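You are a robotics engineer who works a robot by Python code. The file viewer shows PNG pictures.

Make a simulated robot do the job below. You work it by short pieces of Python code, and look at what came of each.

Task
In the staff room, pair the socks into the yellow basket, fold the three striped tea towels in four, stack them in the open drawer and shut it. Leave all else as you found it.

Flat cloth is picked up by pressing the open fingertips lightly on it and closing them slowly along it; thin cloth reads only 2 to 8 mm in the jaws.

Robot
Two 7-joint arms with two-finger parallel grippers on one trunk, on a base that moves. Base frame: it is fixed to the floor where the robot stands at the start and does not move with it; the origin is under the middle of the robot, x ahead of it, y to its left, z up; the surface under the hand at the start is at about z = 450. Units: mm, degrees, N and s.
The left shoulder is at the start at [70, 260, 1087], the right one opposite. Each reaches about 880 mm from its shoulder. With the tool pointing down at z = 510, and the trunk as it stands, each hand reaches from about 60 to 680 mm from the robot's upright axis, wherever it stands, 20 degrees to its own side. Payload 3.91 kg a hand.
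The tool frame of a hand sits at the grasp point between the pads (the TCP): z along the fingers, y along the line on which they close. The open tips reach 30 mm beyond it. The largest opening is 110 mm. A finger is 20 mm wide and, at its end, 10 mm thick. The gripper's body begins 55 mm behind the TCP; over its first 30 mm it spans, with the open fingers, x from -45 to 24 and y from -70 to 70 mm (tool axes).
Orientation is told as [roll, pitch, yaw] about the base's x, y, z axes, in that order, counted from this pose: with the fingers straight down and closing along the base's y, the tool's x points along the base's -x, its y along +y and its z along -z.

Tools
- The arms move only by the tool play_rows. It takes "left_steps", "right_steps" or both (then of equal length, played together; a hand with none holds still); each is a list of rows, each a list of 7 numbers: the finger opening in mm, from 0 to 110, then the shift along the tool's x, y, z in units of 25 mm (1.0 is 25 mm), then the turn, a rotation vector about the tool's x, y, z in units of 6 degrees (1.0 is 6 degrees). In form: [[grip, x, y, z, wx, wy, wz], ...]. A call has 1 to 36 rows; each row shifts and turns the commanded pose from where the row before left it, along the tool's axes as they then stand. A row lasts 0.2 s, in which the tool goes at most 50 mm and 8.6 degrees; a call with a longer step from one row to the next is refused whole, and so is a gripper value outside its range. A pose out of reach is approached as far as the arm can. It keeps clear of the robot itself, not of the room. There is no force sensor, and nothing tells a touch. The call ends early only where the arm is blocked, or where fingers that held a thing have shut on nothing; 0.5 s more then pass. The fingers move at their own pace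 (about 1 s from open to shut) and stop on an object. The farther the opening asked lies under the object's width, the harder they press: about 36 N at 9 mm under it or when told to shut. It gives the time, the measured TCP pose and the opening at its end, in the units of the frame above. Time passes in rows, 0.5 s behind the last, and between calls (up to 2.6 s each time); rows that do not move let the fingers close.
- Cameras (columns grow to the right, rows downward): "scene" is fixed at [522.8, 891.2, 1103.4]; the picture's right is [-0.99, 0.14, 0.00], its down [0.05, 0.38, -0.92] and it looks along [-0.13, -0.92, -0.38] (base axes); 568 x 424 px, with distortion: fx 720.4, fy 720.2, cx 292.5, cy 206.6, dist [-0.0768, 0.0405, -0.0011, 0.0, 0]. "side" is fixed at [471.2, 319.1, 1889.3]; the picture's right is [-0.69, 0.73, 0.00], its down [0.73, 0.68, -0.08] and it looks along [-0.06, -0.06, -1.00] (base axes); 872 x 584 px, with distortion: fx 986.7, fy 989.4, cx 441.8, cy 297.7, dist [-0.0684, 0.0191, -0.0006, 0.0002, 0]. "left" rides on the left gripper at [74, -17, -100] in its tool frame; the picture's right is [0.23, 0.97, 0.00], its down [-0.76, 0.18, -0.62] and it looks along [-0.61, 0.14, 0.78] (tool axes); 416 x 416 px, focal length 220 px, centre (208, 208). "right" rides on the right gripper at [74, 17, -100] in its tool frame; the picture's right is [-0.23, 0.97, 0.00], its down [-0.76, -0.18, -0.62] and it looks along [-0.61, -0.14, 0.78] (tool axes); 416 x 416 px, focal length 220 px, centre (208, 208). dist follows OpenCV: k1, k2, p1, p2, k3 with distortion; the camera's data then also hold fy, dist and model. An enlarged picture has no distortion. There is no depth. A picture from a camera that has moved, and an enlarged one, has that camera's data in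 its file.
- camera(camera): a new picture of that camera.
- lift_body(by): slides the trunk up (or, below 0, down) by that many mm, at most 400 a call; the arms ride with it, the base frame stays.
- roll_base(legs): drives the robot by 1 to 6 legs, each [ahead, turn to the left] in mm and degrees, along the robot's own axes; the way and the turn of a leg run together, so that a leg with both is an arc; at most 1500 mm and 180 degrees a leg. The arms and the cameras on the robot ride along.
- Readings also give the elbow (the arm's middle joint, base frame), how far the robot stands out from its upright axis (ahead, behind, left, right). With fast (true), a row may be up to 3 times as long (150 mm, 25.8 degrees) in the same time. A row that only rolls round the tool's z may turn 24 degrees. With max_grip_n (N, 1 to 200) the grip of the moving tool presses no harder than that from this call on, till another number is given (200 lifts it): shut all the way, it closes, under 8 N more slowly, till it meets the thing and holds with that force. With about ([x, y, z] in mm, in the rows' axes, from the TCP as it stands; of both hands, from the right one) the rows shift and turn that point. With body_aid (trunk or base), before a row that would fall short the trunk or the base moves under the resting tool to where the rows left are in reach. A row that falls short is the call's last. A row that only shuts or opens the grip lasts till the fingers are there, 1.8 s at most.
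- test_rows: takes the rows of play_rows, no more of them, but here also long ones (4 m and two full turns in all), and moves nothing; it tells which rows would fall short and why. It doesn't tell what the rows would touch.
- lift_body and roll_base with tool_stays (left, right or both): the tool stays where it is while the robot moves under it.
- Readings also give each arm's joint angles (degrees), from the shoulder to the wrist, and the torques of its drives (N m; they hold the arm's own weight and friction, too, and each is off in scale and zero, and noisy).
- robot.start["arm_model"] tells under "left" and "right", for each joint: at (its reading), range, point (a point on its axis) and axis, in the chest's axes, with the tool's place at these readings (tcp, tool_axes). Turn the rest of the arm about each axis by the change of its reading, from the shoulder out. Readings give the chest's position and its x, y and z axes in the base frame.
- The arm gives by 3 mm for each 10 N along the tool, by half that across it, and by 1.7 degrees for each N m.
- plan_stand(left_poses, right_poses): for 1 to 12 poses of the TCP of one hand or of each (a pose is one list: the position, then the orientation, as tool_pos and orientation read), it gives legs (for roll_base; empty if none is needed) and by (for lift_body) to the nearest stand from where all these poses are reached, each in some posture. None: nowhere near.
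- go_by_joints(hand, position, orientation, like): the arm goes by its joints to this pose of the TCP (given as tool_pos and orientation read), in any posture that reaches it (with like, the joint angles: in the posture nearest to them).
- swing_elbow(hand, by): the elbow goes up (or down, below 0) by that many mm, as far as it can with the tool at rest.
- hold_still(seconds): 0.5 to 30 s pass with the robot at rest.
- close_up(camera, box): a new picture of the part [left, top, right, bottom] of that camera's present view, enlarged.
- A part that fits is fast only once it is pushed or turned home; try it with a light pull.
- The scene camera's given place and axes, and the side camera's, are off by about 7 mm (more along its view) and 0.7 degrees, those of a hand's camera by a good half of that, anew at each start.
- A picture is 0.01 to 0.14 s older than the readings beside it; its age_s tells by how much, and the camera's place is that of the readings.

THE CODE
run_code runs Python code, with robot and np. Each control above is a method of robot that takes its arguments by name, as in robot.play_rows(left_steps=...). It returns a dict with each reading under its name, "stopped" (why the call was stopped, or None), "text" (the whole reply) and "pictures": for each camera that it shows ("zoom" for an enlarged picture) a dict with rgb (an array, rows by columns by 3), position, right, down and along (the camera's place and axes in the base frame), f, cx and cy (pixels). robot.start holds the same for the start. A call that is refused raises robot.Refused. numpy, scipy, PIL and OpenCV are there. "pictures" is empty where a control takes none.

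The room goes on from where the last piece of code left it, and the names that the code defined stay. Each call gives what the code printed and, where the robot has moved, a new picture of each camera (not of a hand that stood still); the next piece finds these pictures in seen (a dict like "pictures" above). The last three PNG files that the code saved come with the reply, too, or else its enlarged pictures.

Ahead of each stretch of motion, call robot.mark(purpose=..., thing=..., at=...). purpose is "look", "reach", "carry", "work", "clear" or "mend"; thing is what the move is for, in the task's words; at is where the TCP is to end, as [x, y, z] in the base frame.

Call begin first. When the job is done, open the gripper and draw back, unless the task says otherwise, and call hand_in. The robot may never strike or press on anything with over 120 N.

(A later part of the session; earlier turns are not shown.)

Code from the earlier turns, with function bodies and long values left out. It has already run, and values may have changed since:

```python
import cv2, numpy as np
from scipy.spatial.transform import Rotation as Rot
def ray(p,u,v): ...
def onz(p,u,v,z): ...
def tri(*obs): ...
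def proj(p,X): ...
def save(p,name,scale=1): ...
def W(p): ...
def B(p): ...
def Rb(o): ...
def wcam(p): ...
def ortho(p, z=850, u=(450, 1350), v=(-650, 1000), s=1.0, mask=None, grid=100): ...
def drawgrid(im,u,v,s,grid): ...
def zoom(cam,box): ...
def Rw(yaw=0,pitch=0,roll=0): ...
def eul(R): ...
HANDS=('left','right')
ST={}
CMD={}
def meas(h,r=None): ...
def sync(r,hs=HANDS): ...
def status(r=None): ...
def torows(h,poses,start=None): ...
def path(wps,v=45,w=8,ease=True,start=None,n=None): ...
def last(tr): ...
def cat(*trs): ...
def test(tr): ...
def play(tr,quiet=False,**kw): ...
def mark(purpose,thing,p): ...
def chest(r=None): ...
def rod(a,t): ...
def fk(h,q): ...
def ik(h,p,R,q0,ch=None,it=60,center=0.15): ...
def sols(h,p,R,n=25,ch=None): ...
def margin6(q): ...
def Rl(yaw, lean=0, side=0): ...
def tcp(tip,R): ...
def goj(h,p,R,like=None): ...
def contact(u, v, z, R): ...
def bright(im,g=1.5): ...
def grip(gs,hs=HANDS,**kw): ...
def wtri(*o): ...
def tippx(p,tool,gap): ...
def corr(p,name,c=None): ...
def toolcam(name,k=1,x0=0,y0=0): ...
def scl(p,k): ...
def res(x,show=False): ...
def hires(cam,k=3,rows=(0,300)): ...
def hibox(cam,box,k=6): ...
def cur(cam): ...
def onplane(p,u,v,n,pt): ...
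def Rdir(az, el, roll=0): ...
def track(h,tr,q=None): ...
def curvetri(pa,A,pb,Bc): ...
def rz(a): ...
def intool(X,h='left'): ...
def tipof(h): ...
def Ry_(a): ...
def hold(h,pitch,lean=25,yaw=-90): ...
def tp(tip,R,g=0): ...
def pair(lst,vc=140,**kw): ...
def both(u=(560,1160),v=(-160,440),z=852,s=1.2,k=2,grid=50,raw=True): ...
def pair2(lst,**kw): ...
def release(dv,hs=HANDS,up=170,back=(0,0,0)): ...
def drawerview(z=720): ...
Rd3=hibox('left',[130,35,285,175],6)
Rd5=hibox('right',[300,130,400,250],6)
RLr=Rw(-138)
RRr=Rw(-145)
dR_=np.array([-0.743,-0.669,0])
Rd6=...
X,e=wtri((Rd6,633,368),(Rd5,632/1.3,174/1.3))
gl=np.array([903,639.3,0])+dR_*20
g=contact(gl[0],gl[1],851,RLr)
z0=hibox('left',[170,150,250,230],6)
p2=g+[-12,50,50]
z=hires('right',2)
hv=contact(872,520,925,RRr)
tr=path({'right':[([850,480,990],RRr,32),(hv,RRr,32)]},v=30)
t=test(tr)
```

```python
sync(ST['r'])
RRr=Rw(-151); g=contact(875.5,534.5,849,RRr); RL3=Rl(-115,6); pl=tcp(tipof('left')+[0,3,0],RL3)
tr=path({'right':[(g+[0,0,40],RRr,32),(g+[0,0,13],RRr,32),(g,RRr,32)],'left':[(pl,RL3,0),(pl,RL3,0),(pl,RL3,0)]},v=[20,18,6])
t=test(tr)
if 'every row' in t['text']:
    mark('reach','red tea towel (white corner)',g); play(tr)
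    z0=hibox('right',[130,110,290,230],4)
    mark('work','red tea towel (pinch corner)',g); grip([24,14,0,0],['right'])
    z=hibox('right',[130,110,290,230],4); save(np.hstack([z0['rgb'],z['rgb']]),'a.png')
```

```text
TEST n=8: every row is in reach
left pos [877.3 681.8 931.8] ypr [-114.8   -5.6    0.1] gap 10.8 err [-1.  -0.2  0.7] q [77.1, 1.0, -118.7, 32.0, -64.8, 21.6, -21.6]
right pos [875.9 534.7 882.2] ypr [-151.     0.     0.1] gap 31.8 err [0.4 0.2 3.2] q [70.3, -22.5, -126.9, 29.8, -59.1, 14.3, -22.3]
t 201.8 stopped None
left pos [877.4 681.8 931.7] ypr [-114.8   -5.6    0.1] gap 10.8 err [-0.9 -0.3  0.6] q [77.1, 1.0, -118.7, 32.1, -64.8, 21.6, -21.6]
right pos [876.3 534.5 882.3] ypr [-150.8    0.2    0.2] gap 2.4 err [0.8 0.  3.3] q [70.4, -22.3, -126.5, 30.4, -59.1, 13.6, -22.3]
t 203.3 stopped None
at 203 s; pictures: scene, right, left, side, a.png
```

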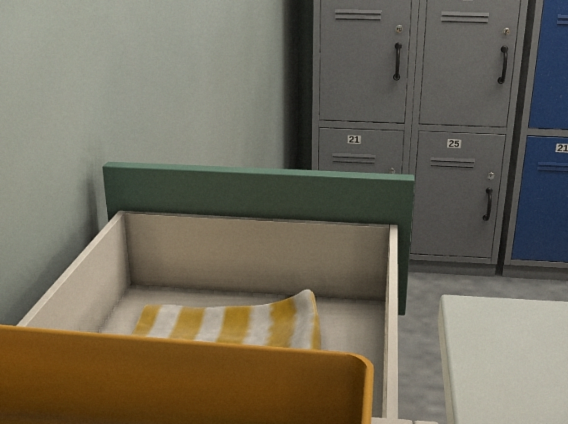

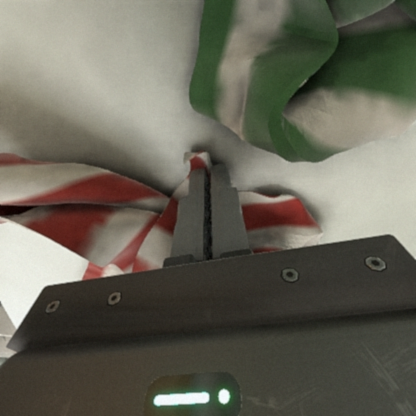

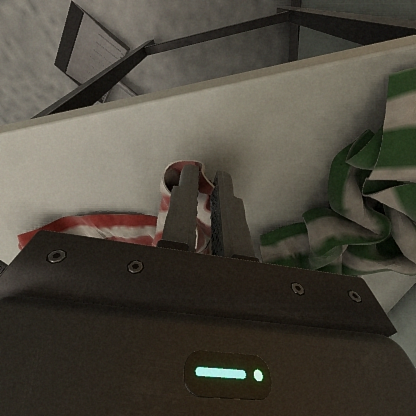

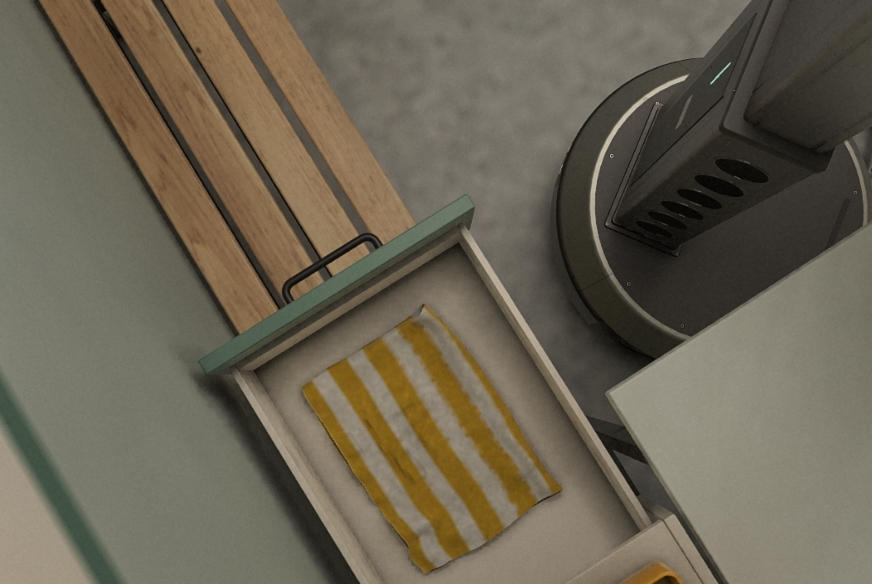

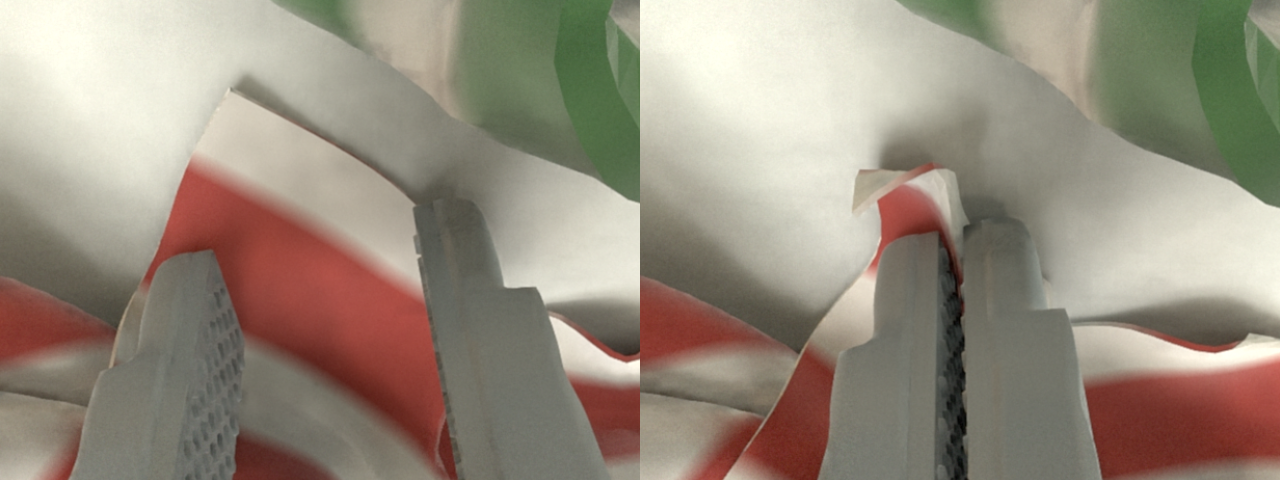

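```python
def Rx_(a): return Rot.from_euler('x',a,degrees=True).as_matrix()
YAW={'left':-90,'right':-235}
def rframe():
    c,C=chest(); return np.array([c[0],c[1],0]), np.degrees(np.arctan2(C[1,0],C[0,0]))
def holdR(h,pitch,lean,hd=0,yaw=None): return rz(hd)@Ry_(pitch)@Rx_(-lean if h=='left' else lean)@Rw(YAW[h] if yaw is None else yaw)
def pairR(lst,**kw):
    """robot frame: (x,y,z,halfspan,pitch,lean)"""
    o,hd=rframe()
    return path({h:[tp(o+rz(hd)@np.array([x,y+(s if h=='left' else -s),z]),holdR(h,p,l,hd)) for x,y,z,s,p,l in lst] for h in HANDS},**kw)
def spans(tr): return [round(float(np.linalg.norm((a[0]+30*a[1][:,2])-(b[0]+30*b[1][:,2])))) for a,b in zip(tr['left'],tr['right'])]
o,hd=rframe(); print(o,hd,[rz(-hd)@(tipof(h)-o) for h in HANDS])
t1=path({'left':[tp([858,690,960],Rl(-100,10))],'right':[tp([872,505,945],Rw(-165))]},v=25,ease=False)
t2=pairR([(535,95,1060,122,-15,14),(520,50,1200,138,-25,22),(510,20,1350,142,-40,25),(510,0,1465,143,-58,25)],v=32,w=6,start=last(t1))
tr=cat(t1,t2); print(spans(tr)); t=test(tr)
if 'every row' in t['text']:
    mark('work','red tea towel (lift and spread)',tr['right'][-1][0]); play(tr); ST['r']=robot.hold_still(seconds=1)
    a=hires('left',2); b=hires('right',2); save(np.hstack([a['rgb'],b['rgb']]),'a.png')
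```

```text
[452.3 187.4   0. ] 34.45192119873056 [array([628.4, 165.3, 901.3]), array([545.4,  46.8, 849. ])]
[159, 165, 172, 179, 186, 187, 191, 198, 206, 216, 226, 234, 242, 248, 255, 263, 270, 275, 278, 281, 282, 283, 284, 285, 286, 286, 286]
TEST n=27: every row is in reach
left pos [ 764.6  590.  1479.2] ypr [-77.1 -12.7  60.6] gap 3.5 err [-1.2 -1.2 -0.2] q [132.0, 43.7, -82.7, 135.8, -70.3, -10.7, 86.9]
right pos [ 940.8  332.6 1479.1] ypr [163.1  17.8 -60. ] gap 2.4 err [-1.  -1.9 -0.3] q [132.9, 44.3, -84.3, 136.0, -69.0, -10.8, 51.7]
t 209.3 stopped None
at 211 s; pictures: scene, right, left, side, a.png
```

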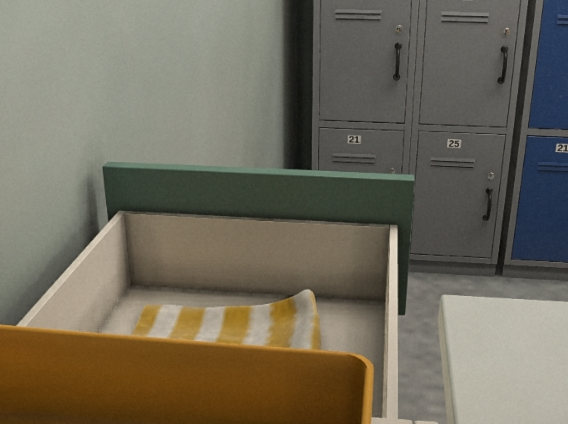

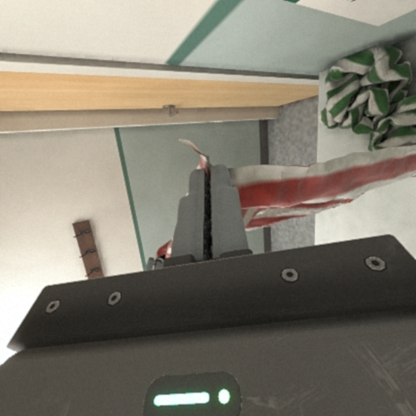

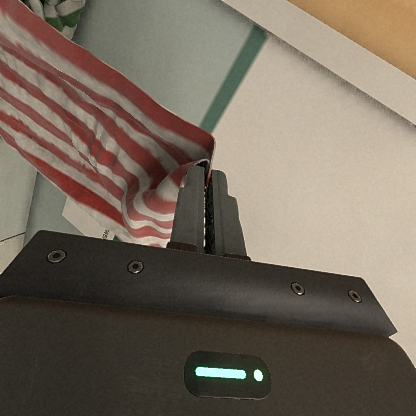

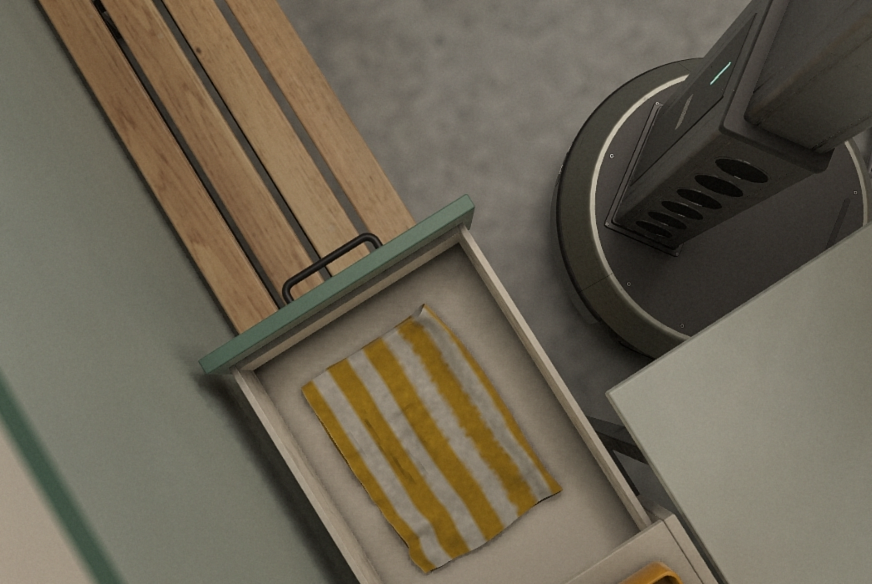

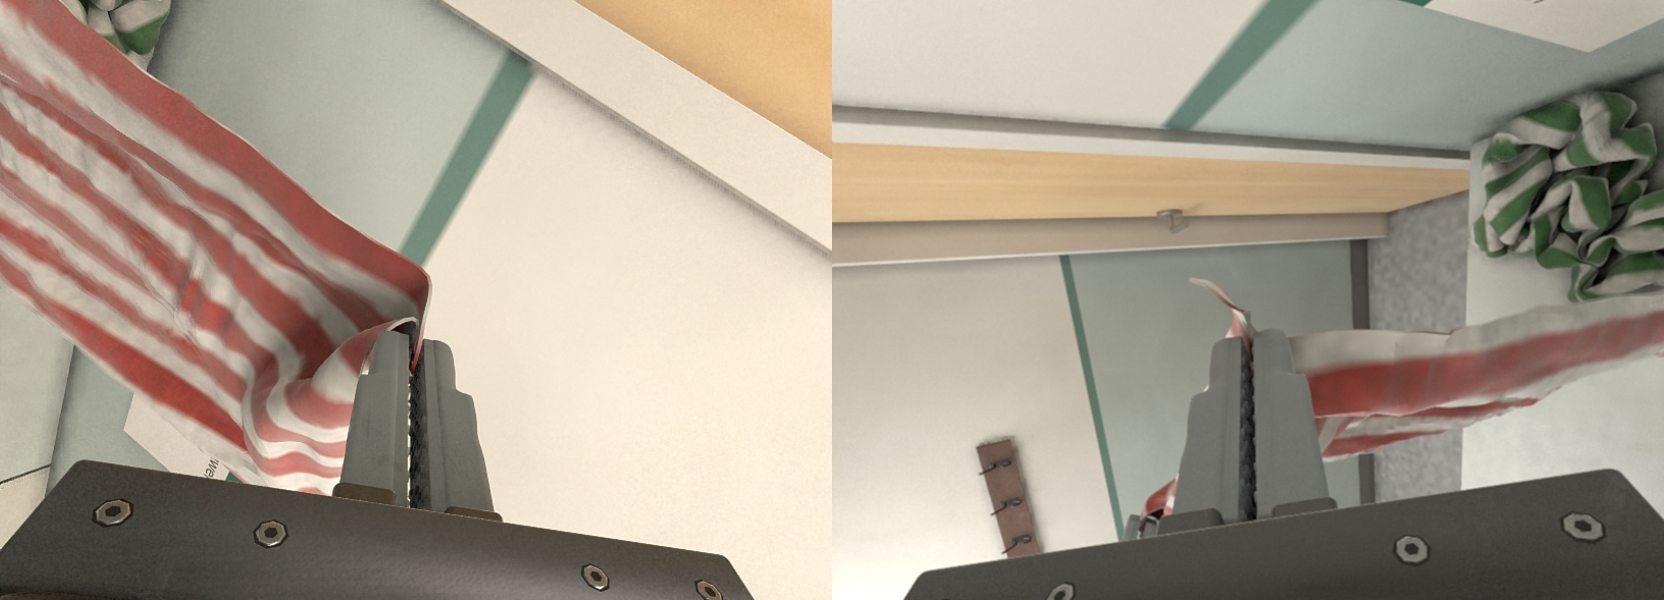

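```python
mark('carry','red tea towel to the folding place',[975,-15,1455])
r=robot.roll_base(legs=[[-85,0],[0,-34.5]]); sync(r); print(rframe())
def pairW(lst,vc=140,**kw):
    return path({h:[tp([u,vc+(s if h=='left' else -s),z],holdR(h,p,l)) for u,z,s,p,l in lst] for h in HANDS},**kw)
tr=pairW([(950,1462,148,-66,25),(1000,1445,151,-74,25)],vc=142,v=14,w=4); t=test(tr)
if 'every row' in t['text']:
    play(tr); ST['r']=robot.hold_still(seconds=1.5)
    a=hires('left',2); b=hires('right',2); save(np.hstack([a['rgb'],b['rgb']]),'a.png')
```

```text
(array([382.3, 140.5,   0. ]), np.float64(-0.22696869068564288))
TEST n=10: every row is in reach
left pos [ 974.9  305.4 1451.8] ypr [-114.2   -6.6   75.4] gap 3.5 err [ 1.  -0.3 -0.7] q [111.5, 47.4, -82.6, 125.4, -52.7, -34.8, 52.6]
right pos [ 975.6  -21.9 1451.7] ypr [123.6  27.  -73.6] gap 2.4 err [ 1.8 -0.2 -0.8] q [113.3, 46.4, -85.6, 124.8, -50.6, -34.9, 18.0]
t 217.0 stopped None
at 219 s; pictures: scene, right, left, side, a.png
```

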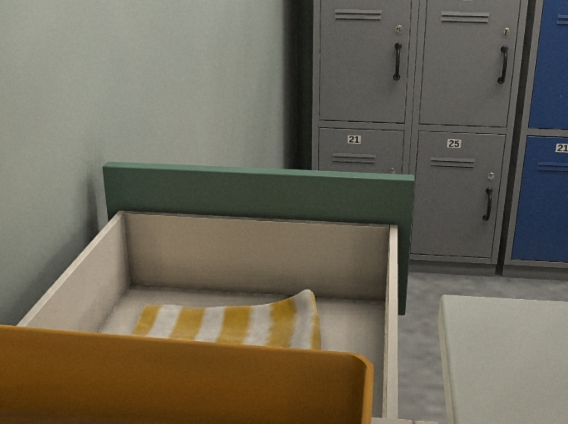

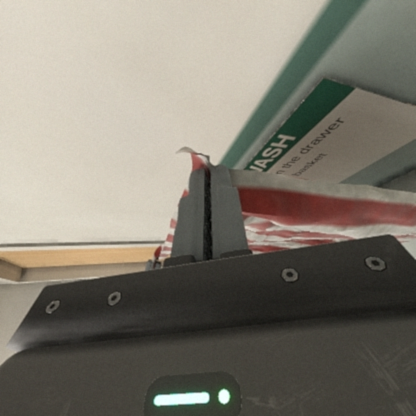

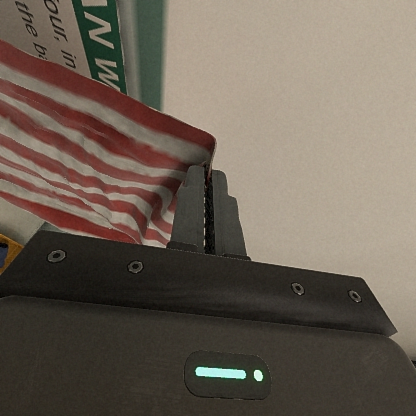

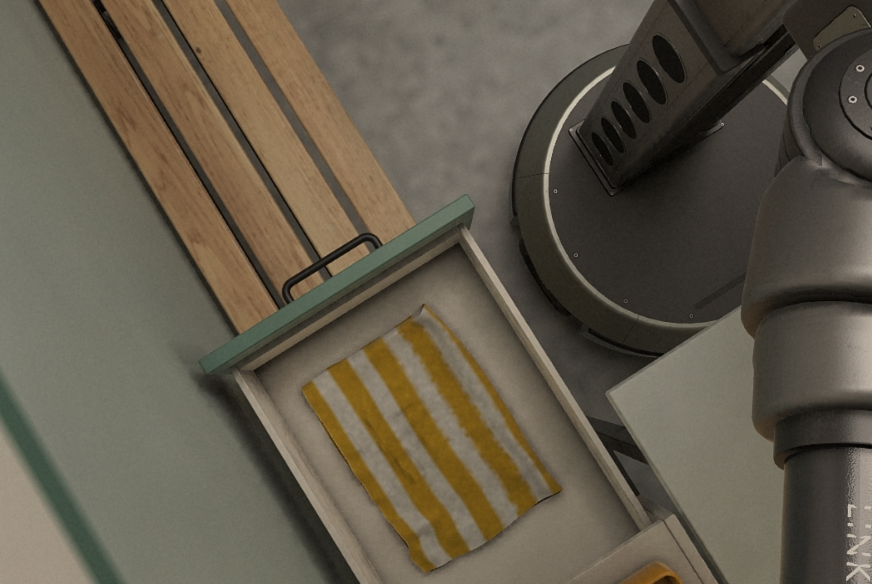

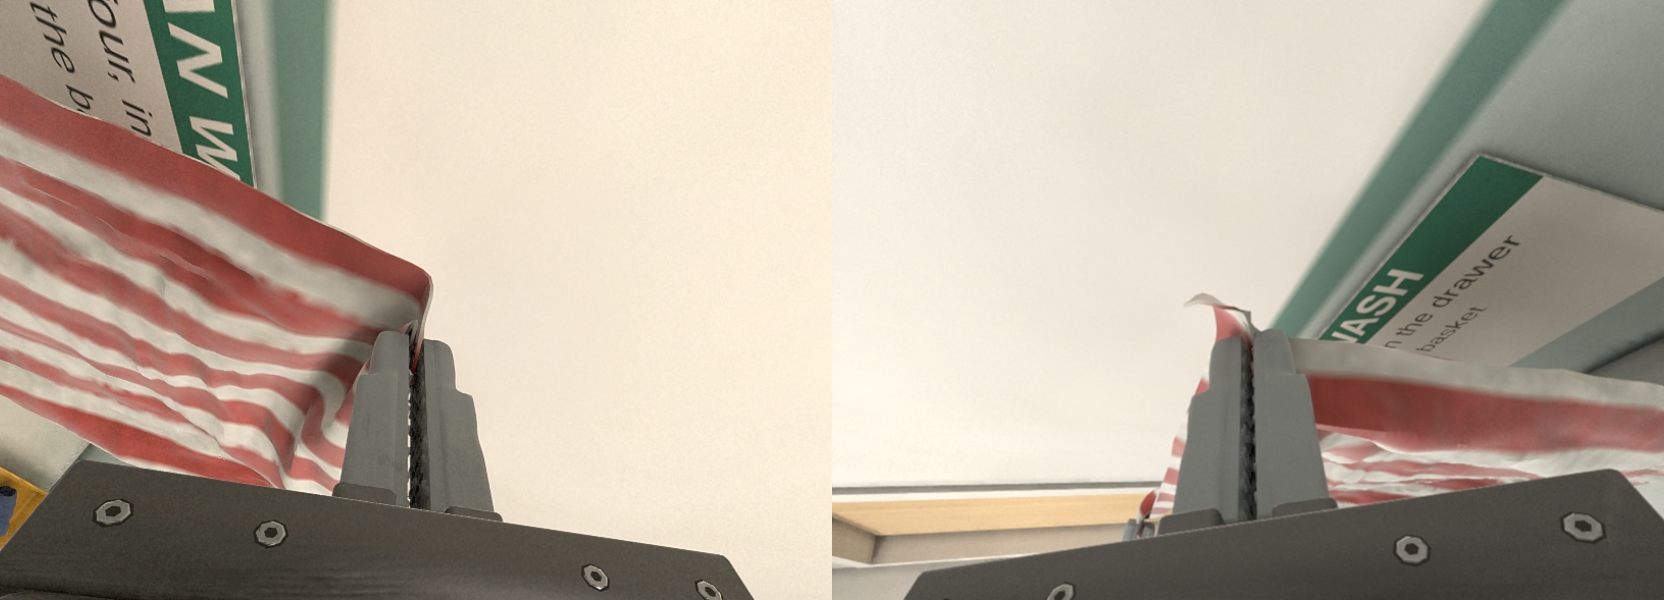

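```python
sync(ST['r'])
tr=pairW([(975,1390,152,-64,25),(880,1340,152,-30,28),(795,1300,152,0,30),(760,1255,152,8,28)],vc=142,v=25,w=6); t=test(tr)
if 'every row' in t['text']:
    mark('work','red tea towel (lay on the table)',tr['right'][-1][0]); play(tr); a,b=both(u=(700,1100),v=(-120,400),s=1.5)
```

```text
TEST n=17: every row is in reach
left pos [ 763.1  308.1 1282. ] ypr [-85.7 -27.7  -8.8] gap 3.5 err [-0.6  0.   0.8] q [111.0, 48.8, -88.5, 133.1, -62.0, 28.7, 100.0]
right pos [ 763.2  -23.6 1280.9] ypr [125.4 -27.3 -10.2] gap 2.4 err [-0.5  0.5 -0.3] q [111.5, 47.5, -89.8, 132.7, -60.8, 28.1, 65.2]
t 224.1 stopped None
at 225 s; pictures: scene, right, left, side, a.png, b.png
```

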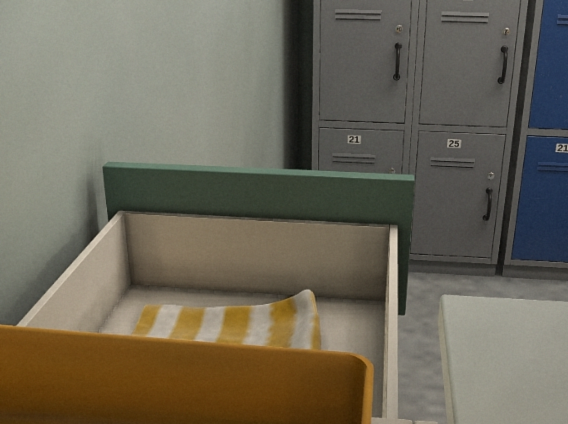

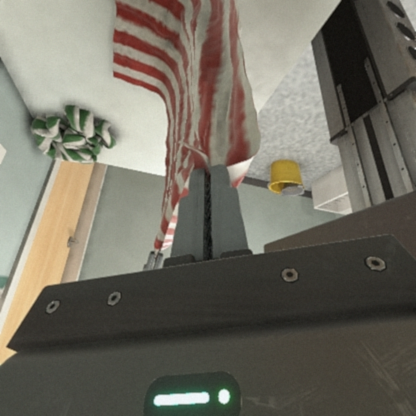

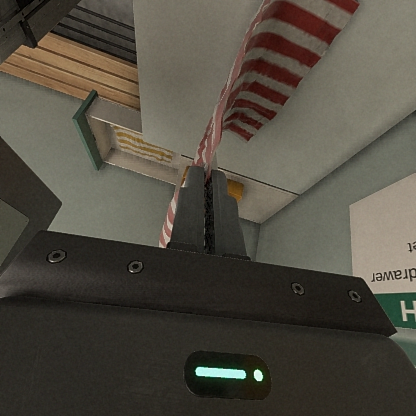

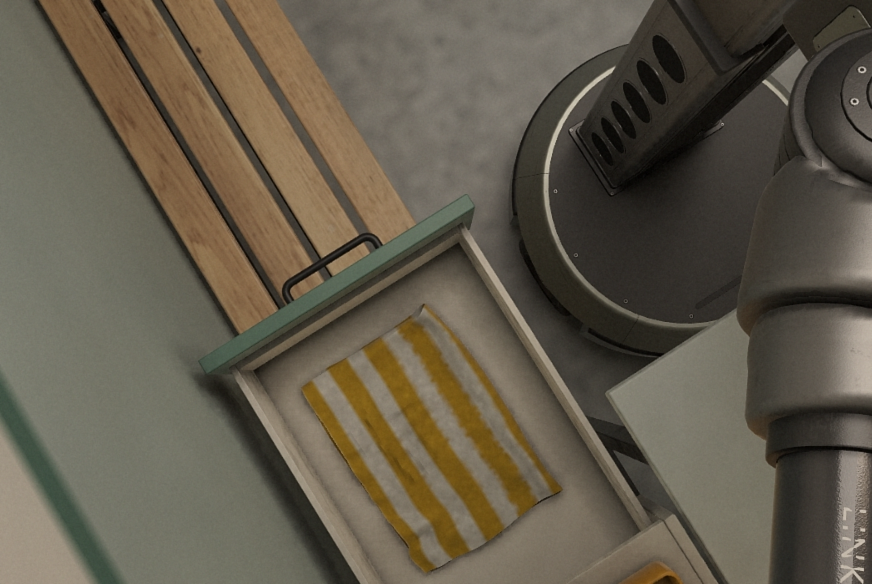

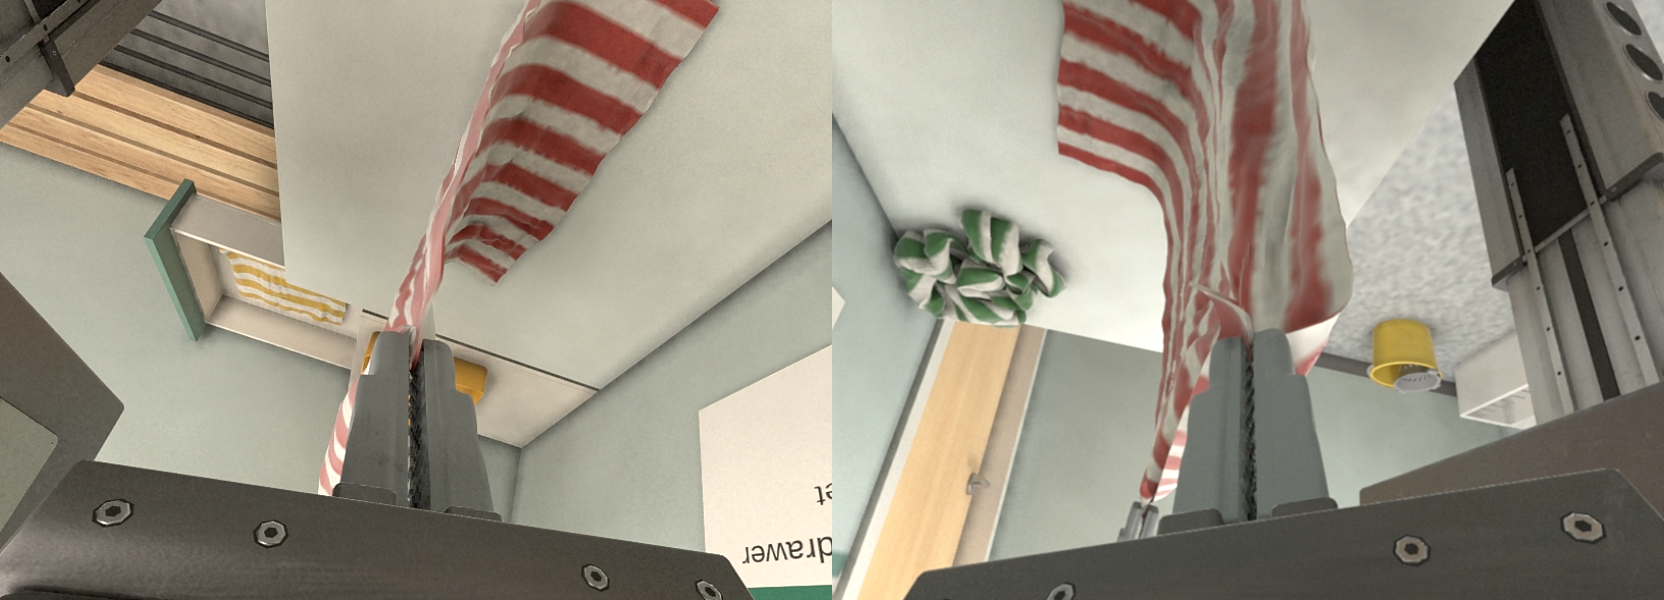

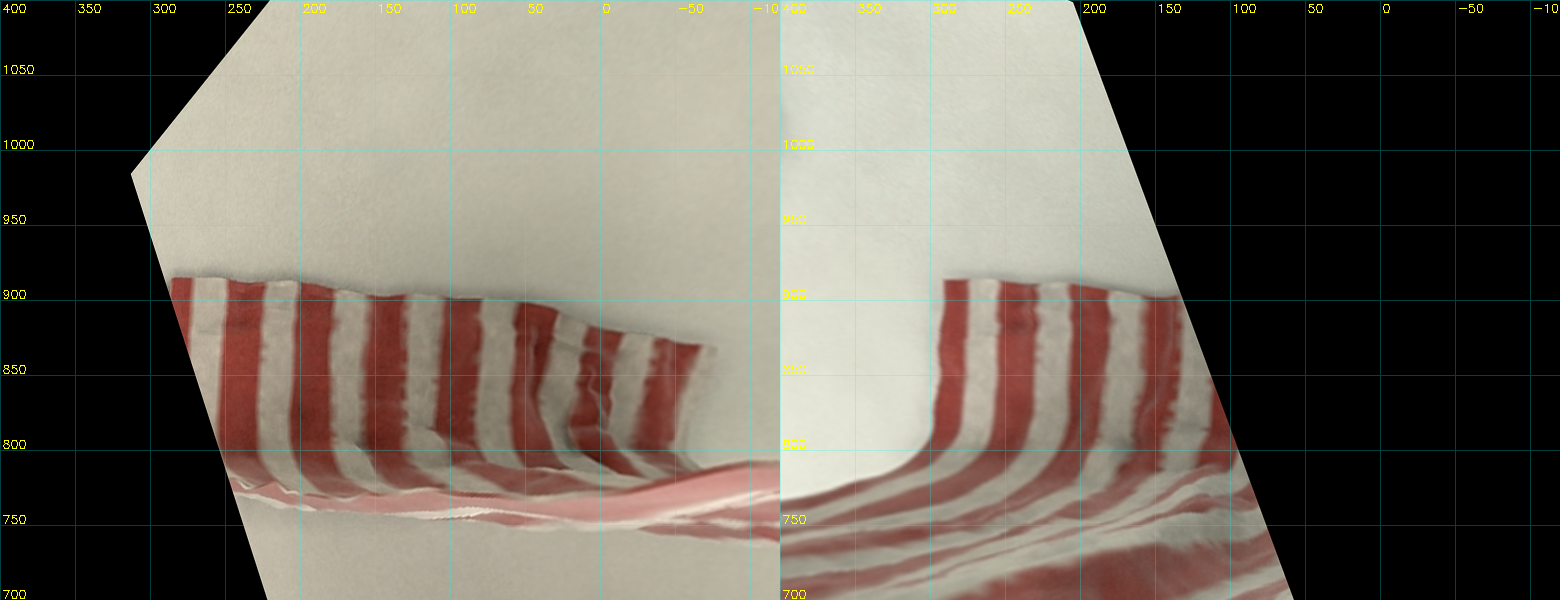

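```python
sync(ST['r'])
tr=path({'left':[tp([712,288,1200],holdR('left',16,30)),tp([660,284,1112],holdR('left',22,28)),tp([675,281,1065],holdR('left',16,26)),tp([755,277,1005],holdR('left',2,20))],
         'right':[tp([705,-16,1188],holdR('right',16,30)),tp([648,-20,1092],holdR('right',22,28)),tp([655,-23,1045],holdR('right',16,26)),tp([722,-26,990],holdR('right',2,18))]},v=25,w=6)
print(spans(tr)); t=test(tr)
if 'every row' in t['text']:
    mark('work','red tea towel (first fold)',tr['right'][-1][0]); play(tr); a,b=both(u=(560,980),v=(-130,370),s=1.6)
```

```text
[304, 304, 305, 304, 305, 305, 305, 305, 305, 305, 305, 305, 305, 305, 305]
TEST n=15: every row is in reach
left pos [ 754.9  286.3 1032.8] ypr [-89.1 -19.9  -2.4] gap 3.5 err [-1.1 -0.9 -0.4] q [80.8, 37.9, -103.1, 128.4, -59.0, -14.2, 84.8]
right pos [ 722.3  -36.  1019.1] ypr [125.7 -15.9  -8.7] gap 2.4 err [-0.7 -0.7  0.6] q [85.6, 39.0, -115.7, 133.3, -51.8, -19.0, 50.1]
t 228.3 stopped None
at 229 s; pictures: scene, right, left, side, a.png, b.png
```

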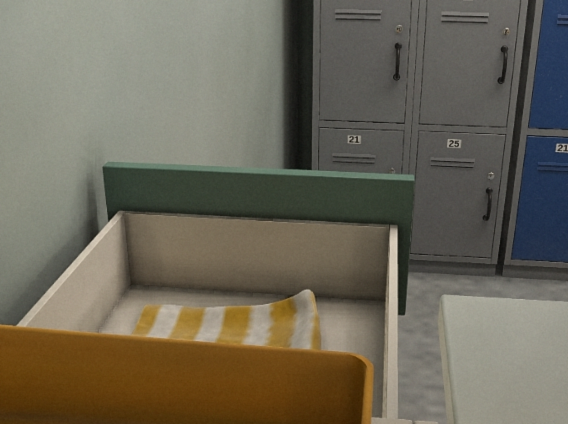

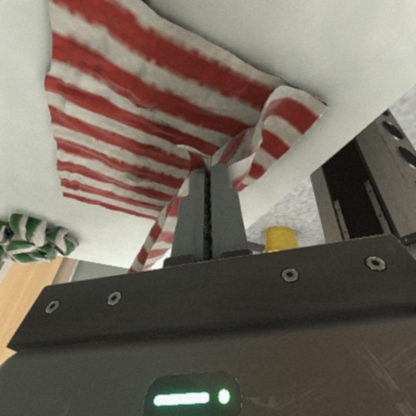

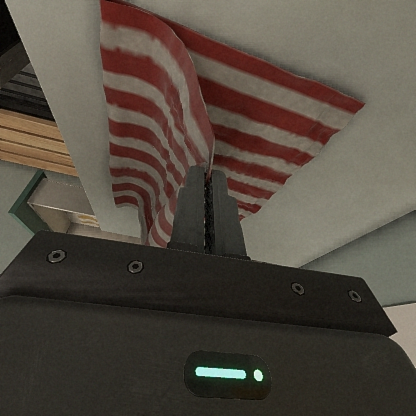

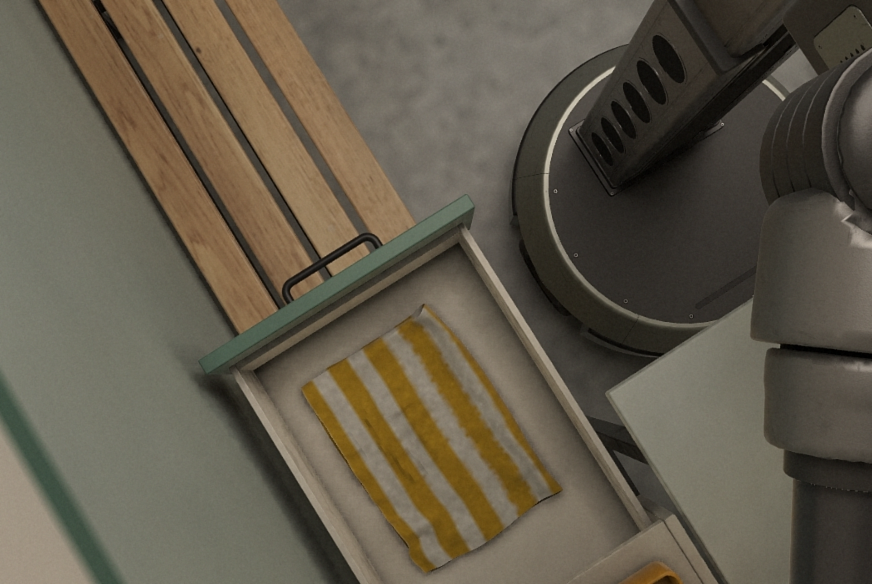

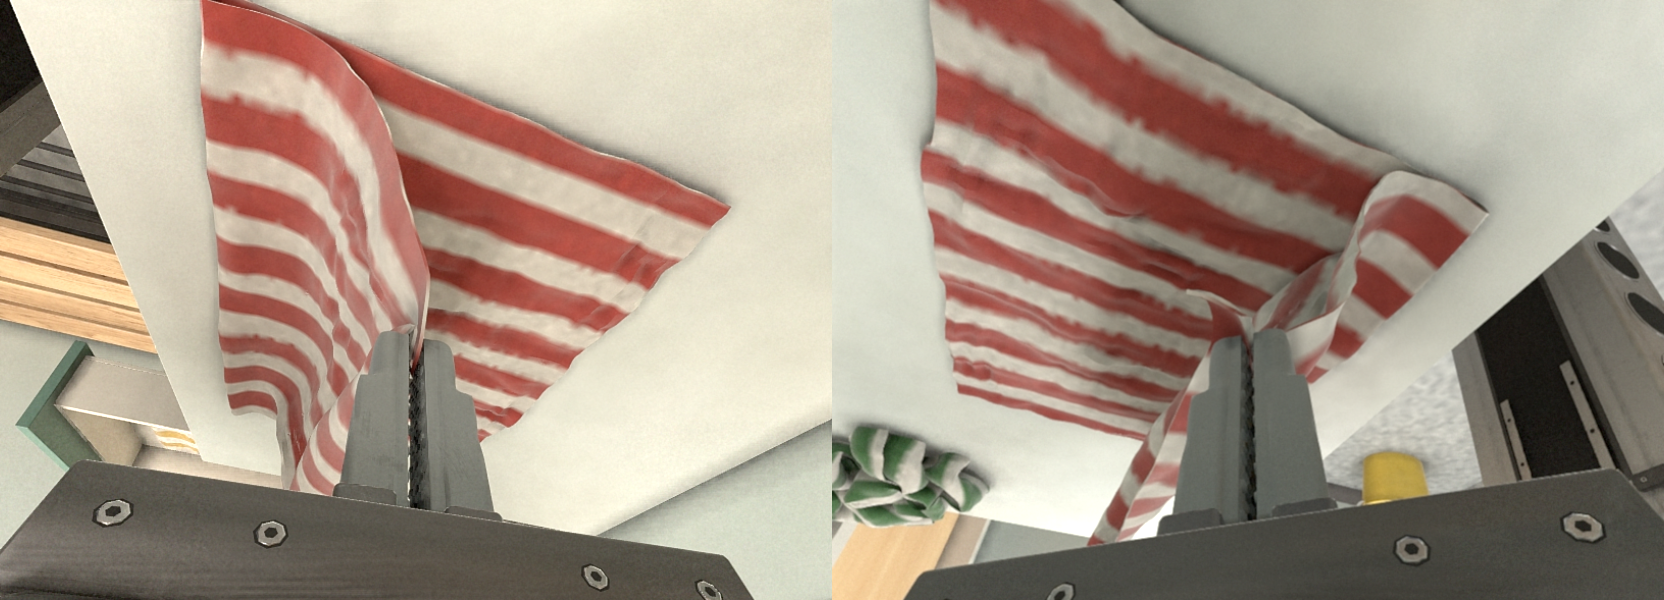

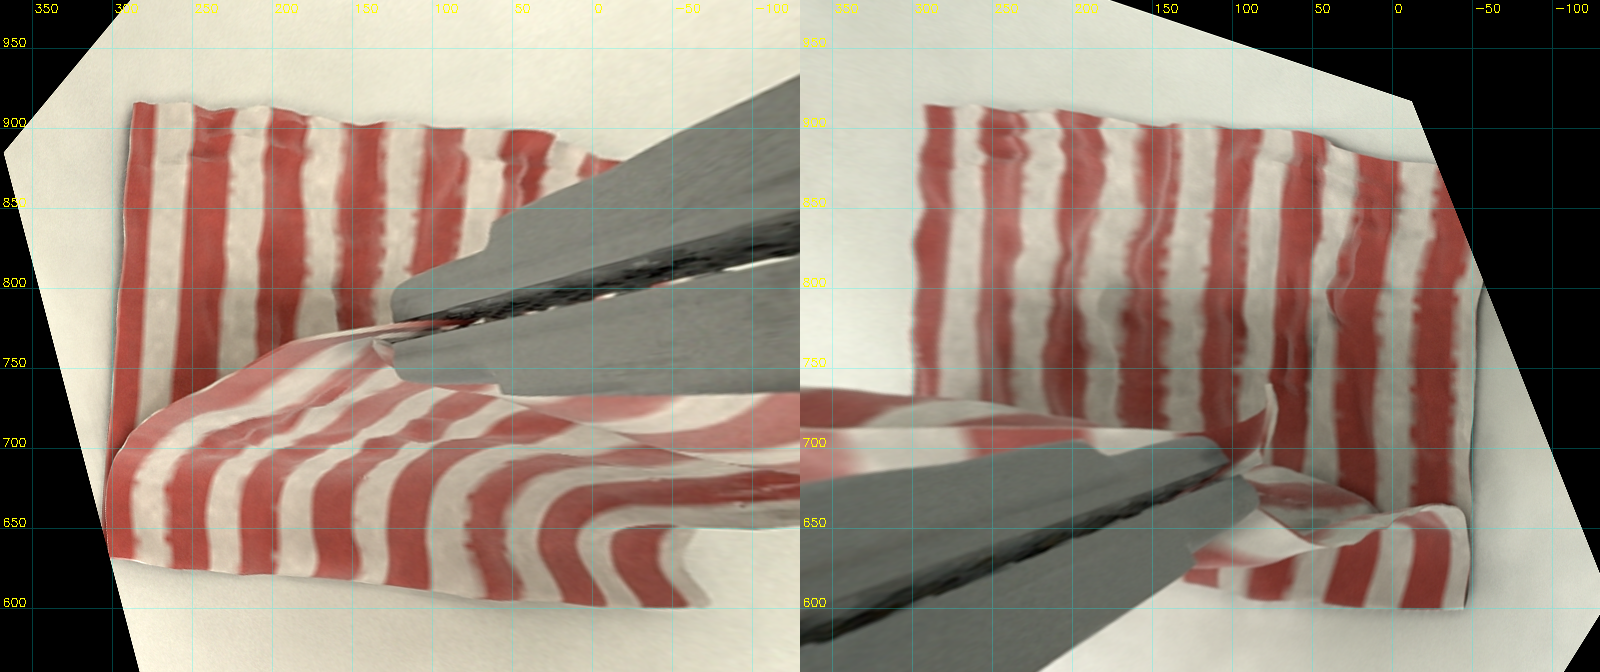

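```python
sync(ST['r'])
RLf=Rl(-96,15); RRf=holdR('right',0,8,yaw=-231)
tr=path({'left':[tp([828,276,995],holdR('left',-3,19,yaw=-93)),tp([878,276,925],holdR('left',-3,17,yaw=-95)),tp([895,276,872],RLf),tp([896,276,862],RLf)],
         'right':[tp([785,-27,985],holdR('right',-2,14)),tp([832,-27,920],holdR('right',-2,10,yaw=-232)),tp([847,-27,870],RRf),tp([848,-27,860],RRf)]},v=[22,22,16,8],w=6)
print(spans(tr)); t=test(tr)
if 'every row' in t['text']:
    mark('work','red tea towel (first fold)',tr['right'][-1][0]); play(tr); a,b=both(u=(720,960),v=(-130,370),s=1.6)
```

```text
[305, 306, 306, 306, 306, 306, 306, 307, 306, 306, 307, 307, 307]
TEST n=13: every row is in reach
left pos [897.  282.8 891.8] ypr [-96.1 -15.4   0.3] gap 3.5 err [ 0.2 -0.9  0.8] q [70.6, 23.9, -107.1, 80.6, -50.4, -3.6, 48.5]
right pos [848.  -30.2 889.6] ypr [129.3  -6.2  -5.3] gap 2.4 err [ 0.   1.  -0.1] q [76.1, 24.2, -119.5, 93.7, -47.6, -11.7, 27.2]
t 231.6 stopped None
at 232 s; pictures: scene, right, left, side, a.png, b.png
```

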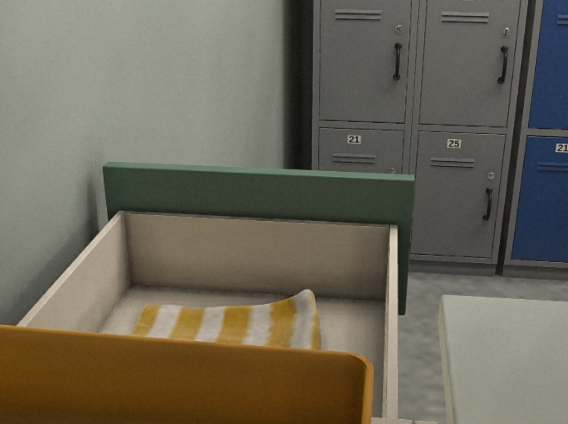

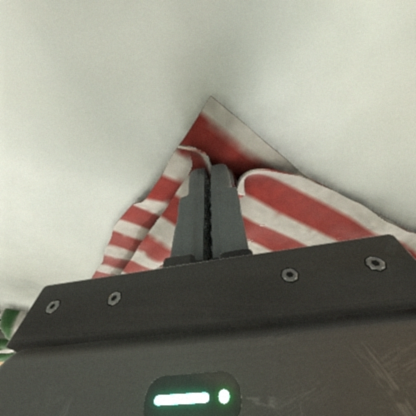

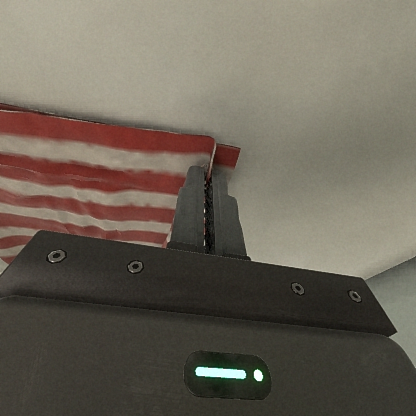

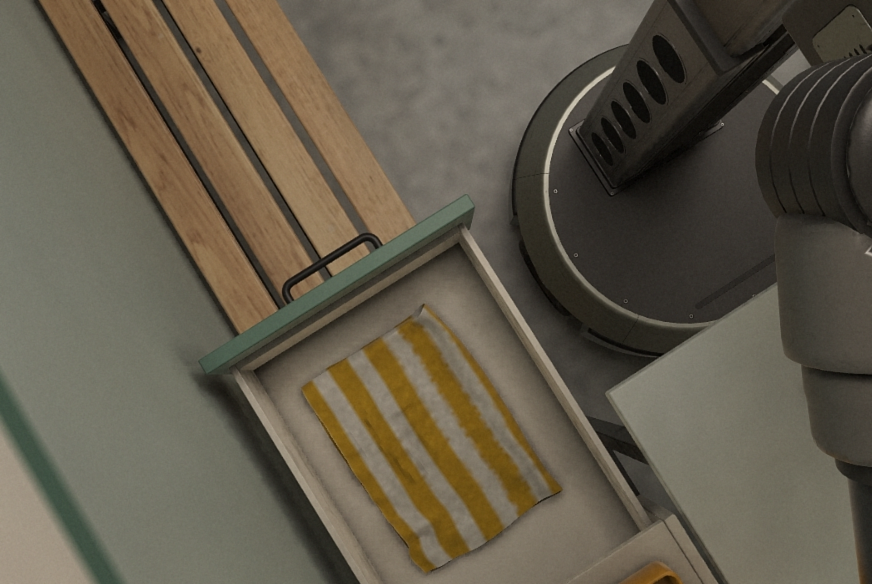

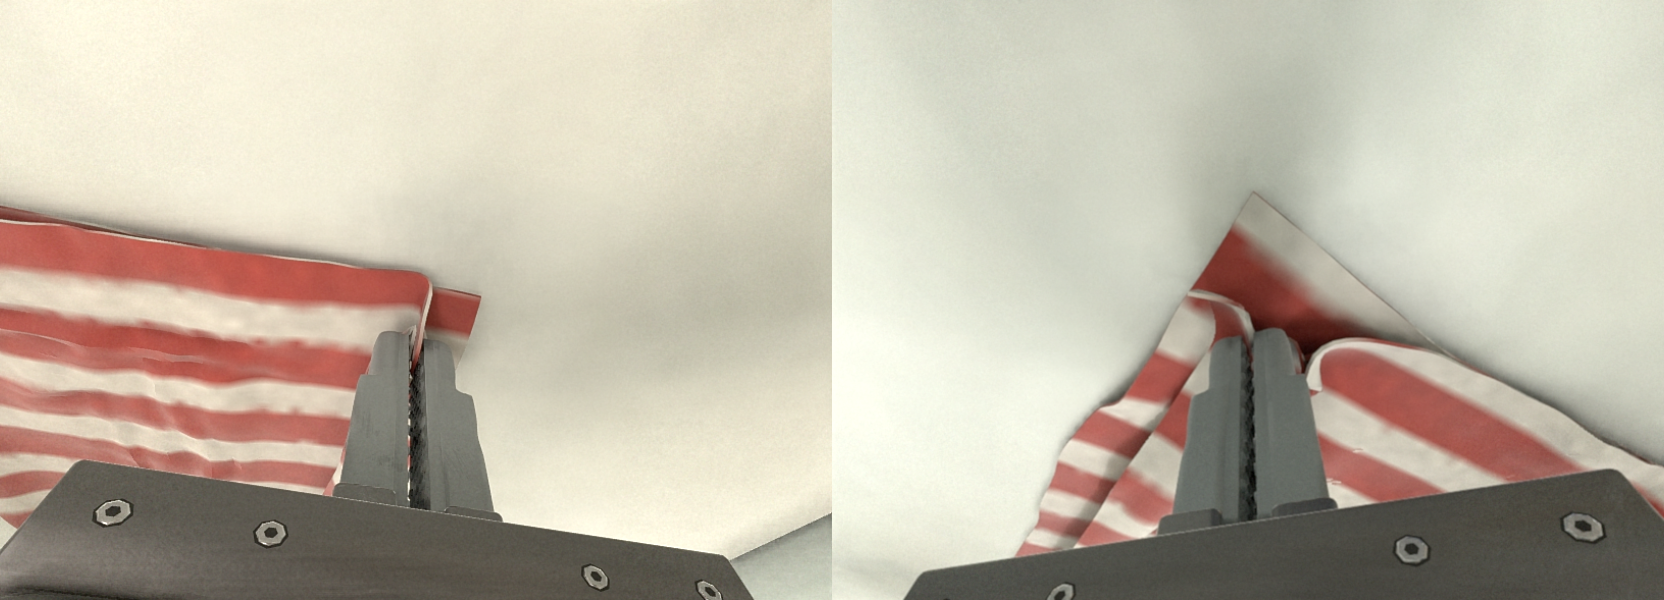

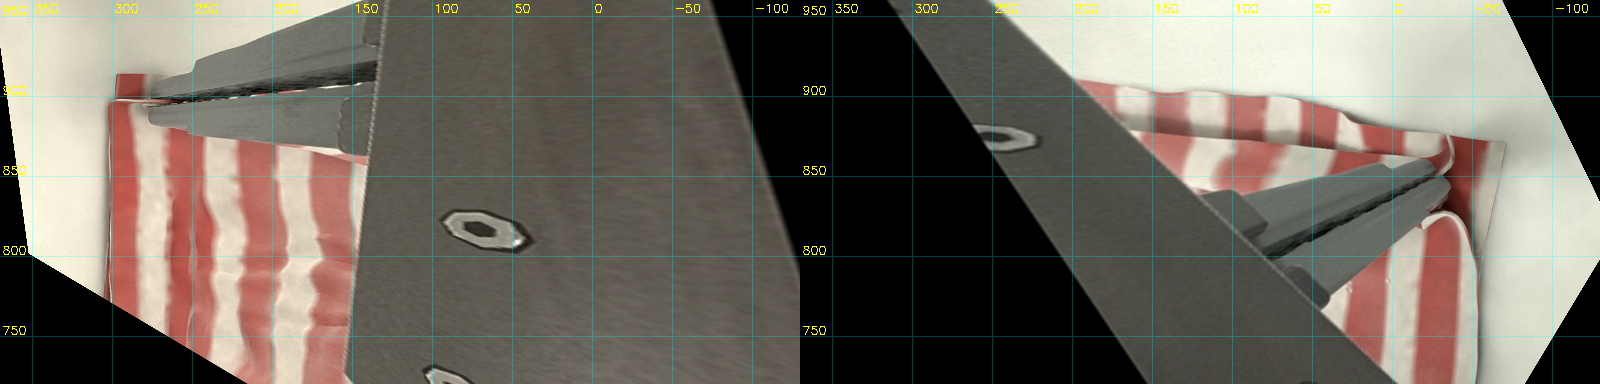

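```python
dg=np.array([0.6,-0.8,0]); dl=np.array([0.995,-0.1,0])
pl,pr=CMD['left'][0],CMD['right'][0]
tr={'left':[(pl+dl*s+[0,0,dz],RLf,g) for s,dz,g in ((2,0,14),(6,0,24),(14,-1,24),(24,-2,24),(34,-2,24),(44,0,24))],
    'right':[(pr+dg*s+[0,0,dz],RRf,g) for s,dz,g in ((3,-1,0),(7,-2,14),(12,-2,26),(20,-2,30),(30,0,30),(40,4,30))]}
RLo=Rl(-110,5); RRo=Rl(-215,0)
tr2=path({'left':[(pl+[45,0,60],RLf,40),([850,270,1040],RLo,40)],'right':[(pr+dg*40+[0,0,60],RRf,40),([800,20,1040],RRo,40)]},v=35,start=last(tr))
mark('clear','red tea towel',tr2['right'][-1][0]); play(cat(tr,tr2)); a,b=both(u=(580,960),v=(-130,370),s=1.6)
```

```text
left pos [ 850.3  270.8 1039.7] ypr [-110.    -5.2    0.4] gap 40.2 err [ 0.3  0.8 -0.3] q [87.9, 22.4, -105.2, 106.8, -70.3, -4.5, 63.5]
right pos [ 800.    20.3 1040. ] ypr [145.3   0.2   0. ] gap 39.9 err [ 0.   0.3 -0. ] q [93.8, 14.8, -114.9, 116.7, -67.0, -7.3, 44.1]
t 234.7 stopped None
at 235 s; pictures: scene, right, left, side, a.png, b.png
```

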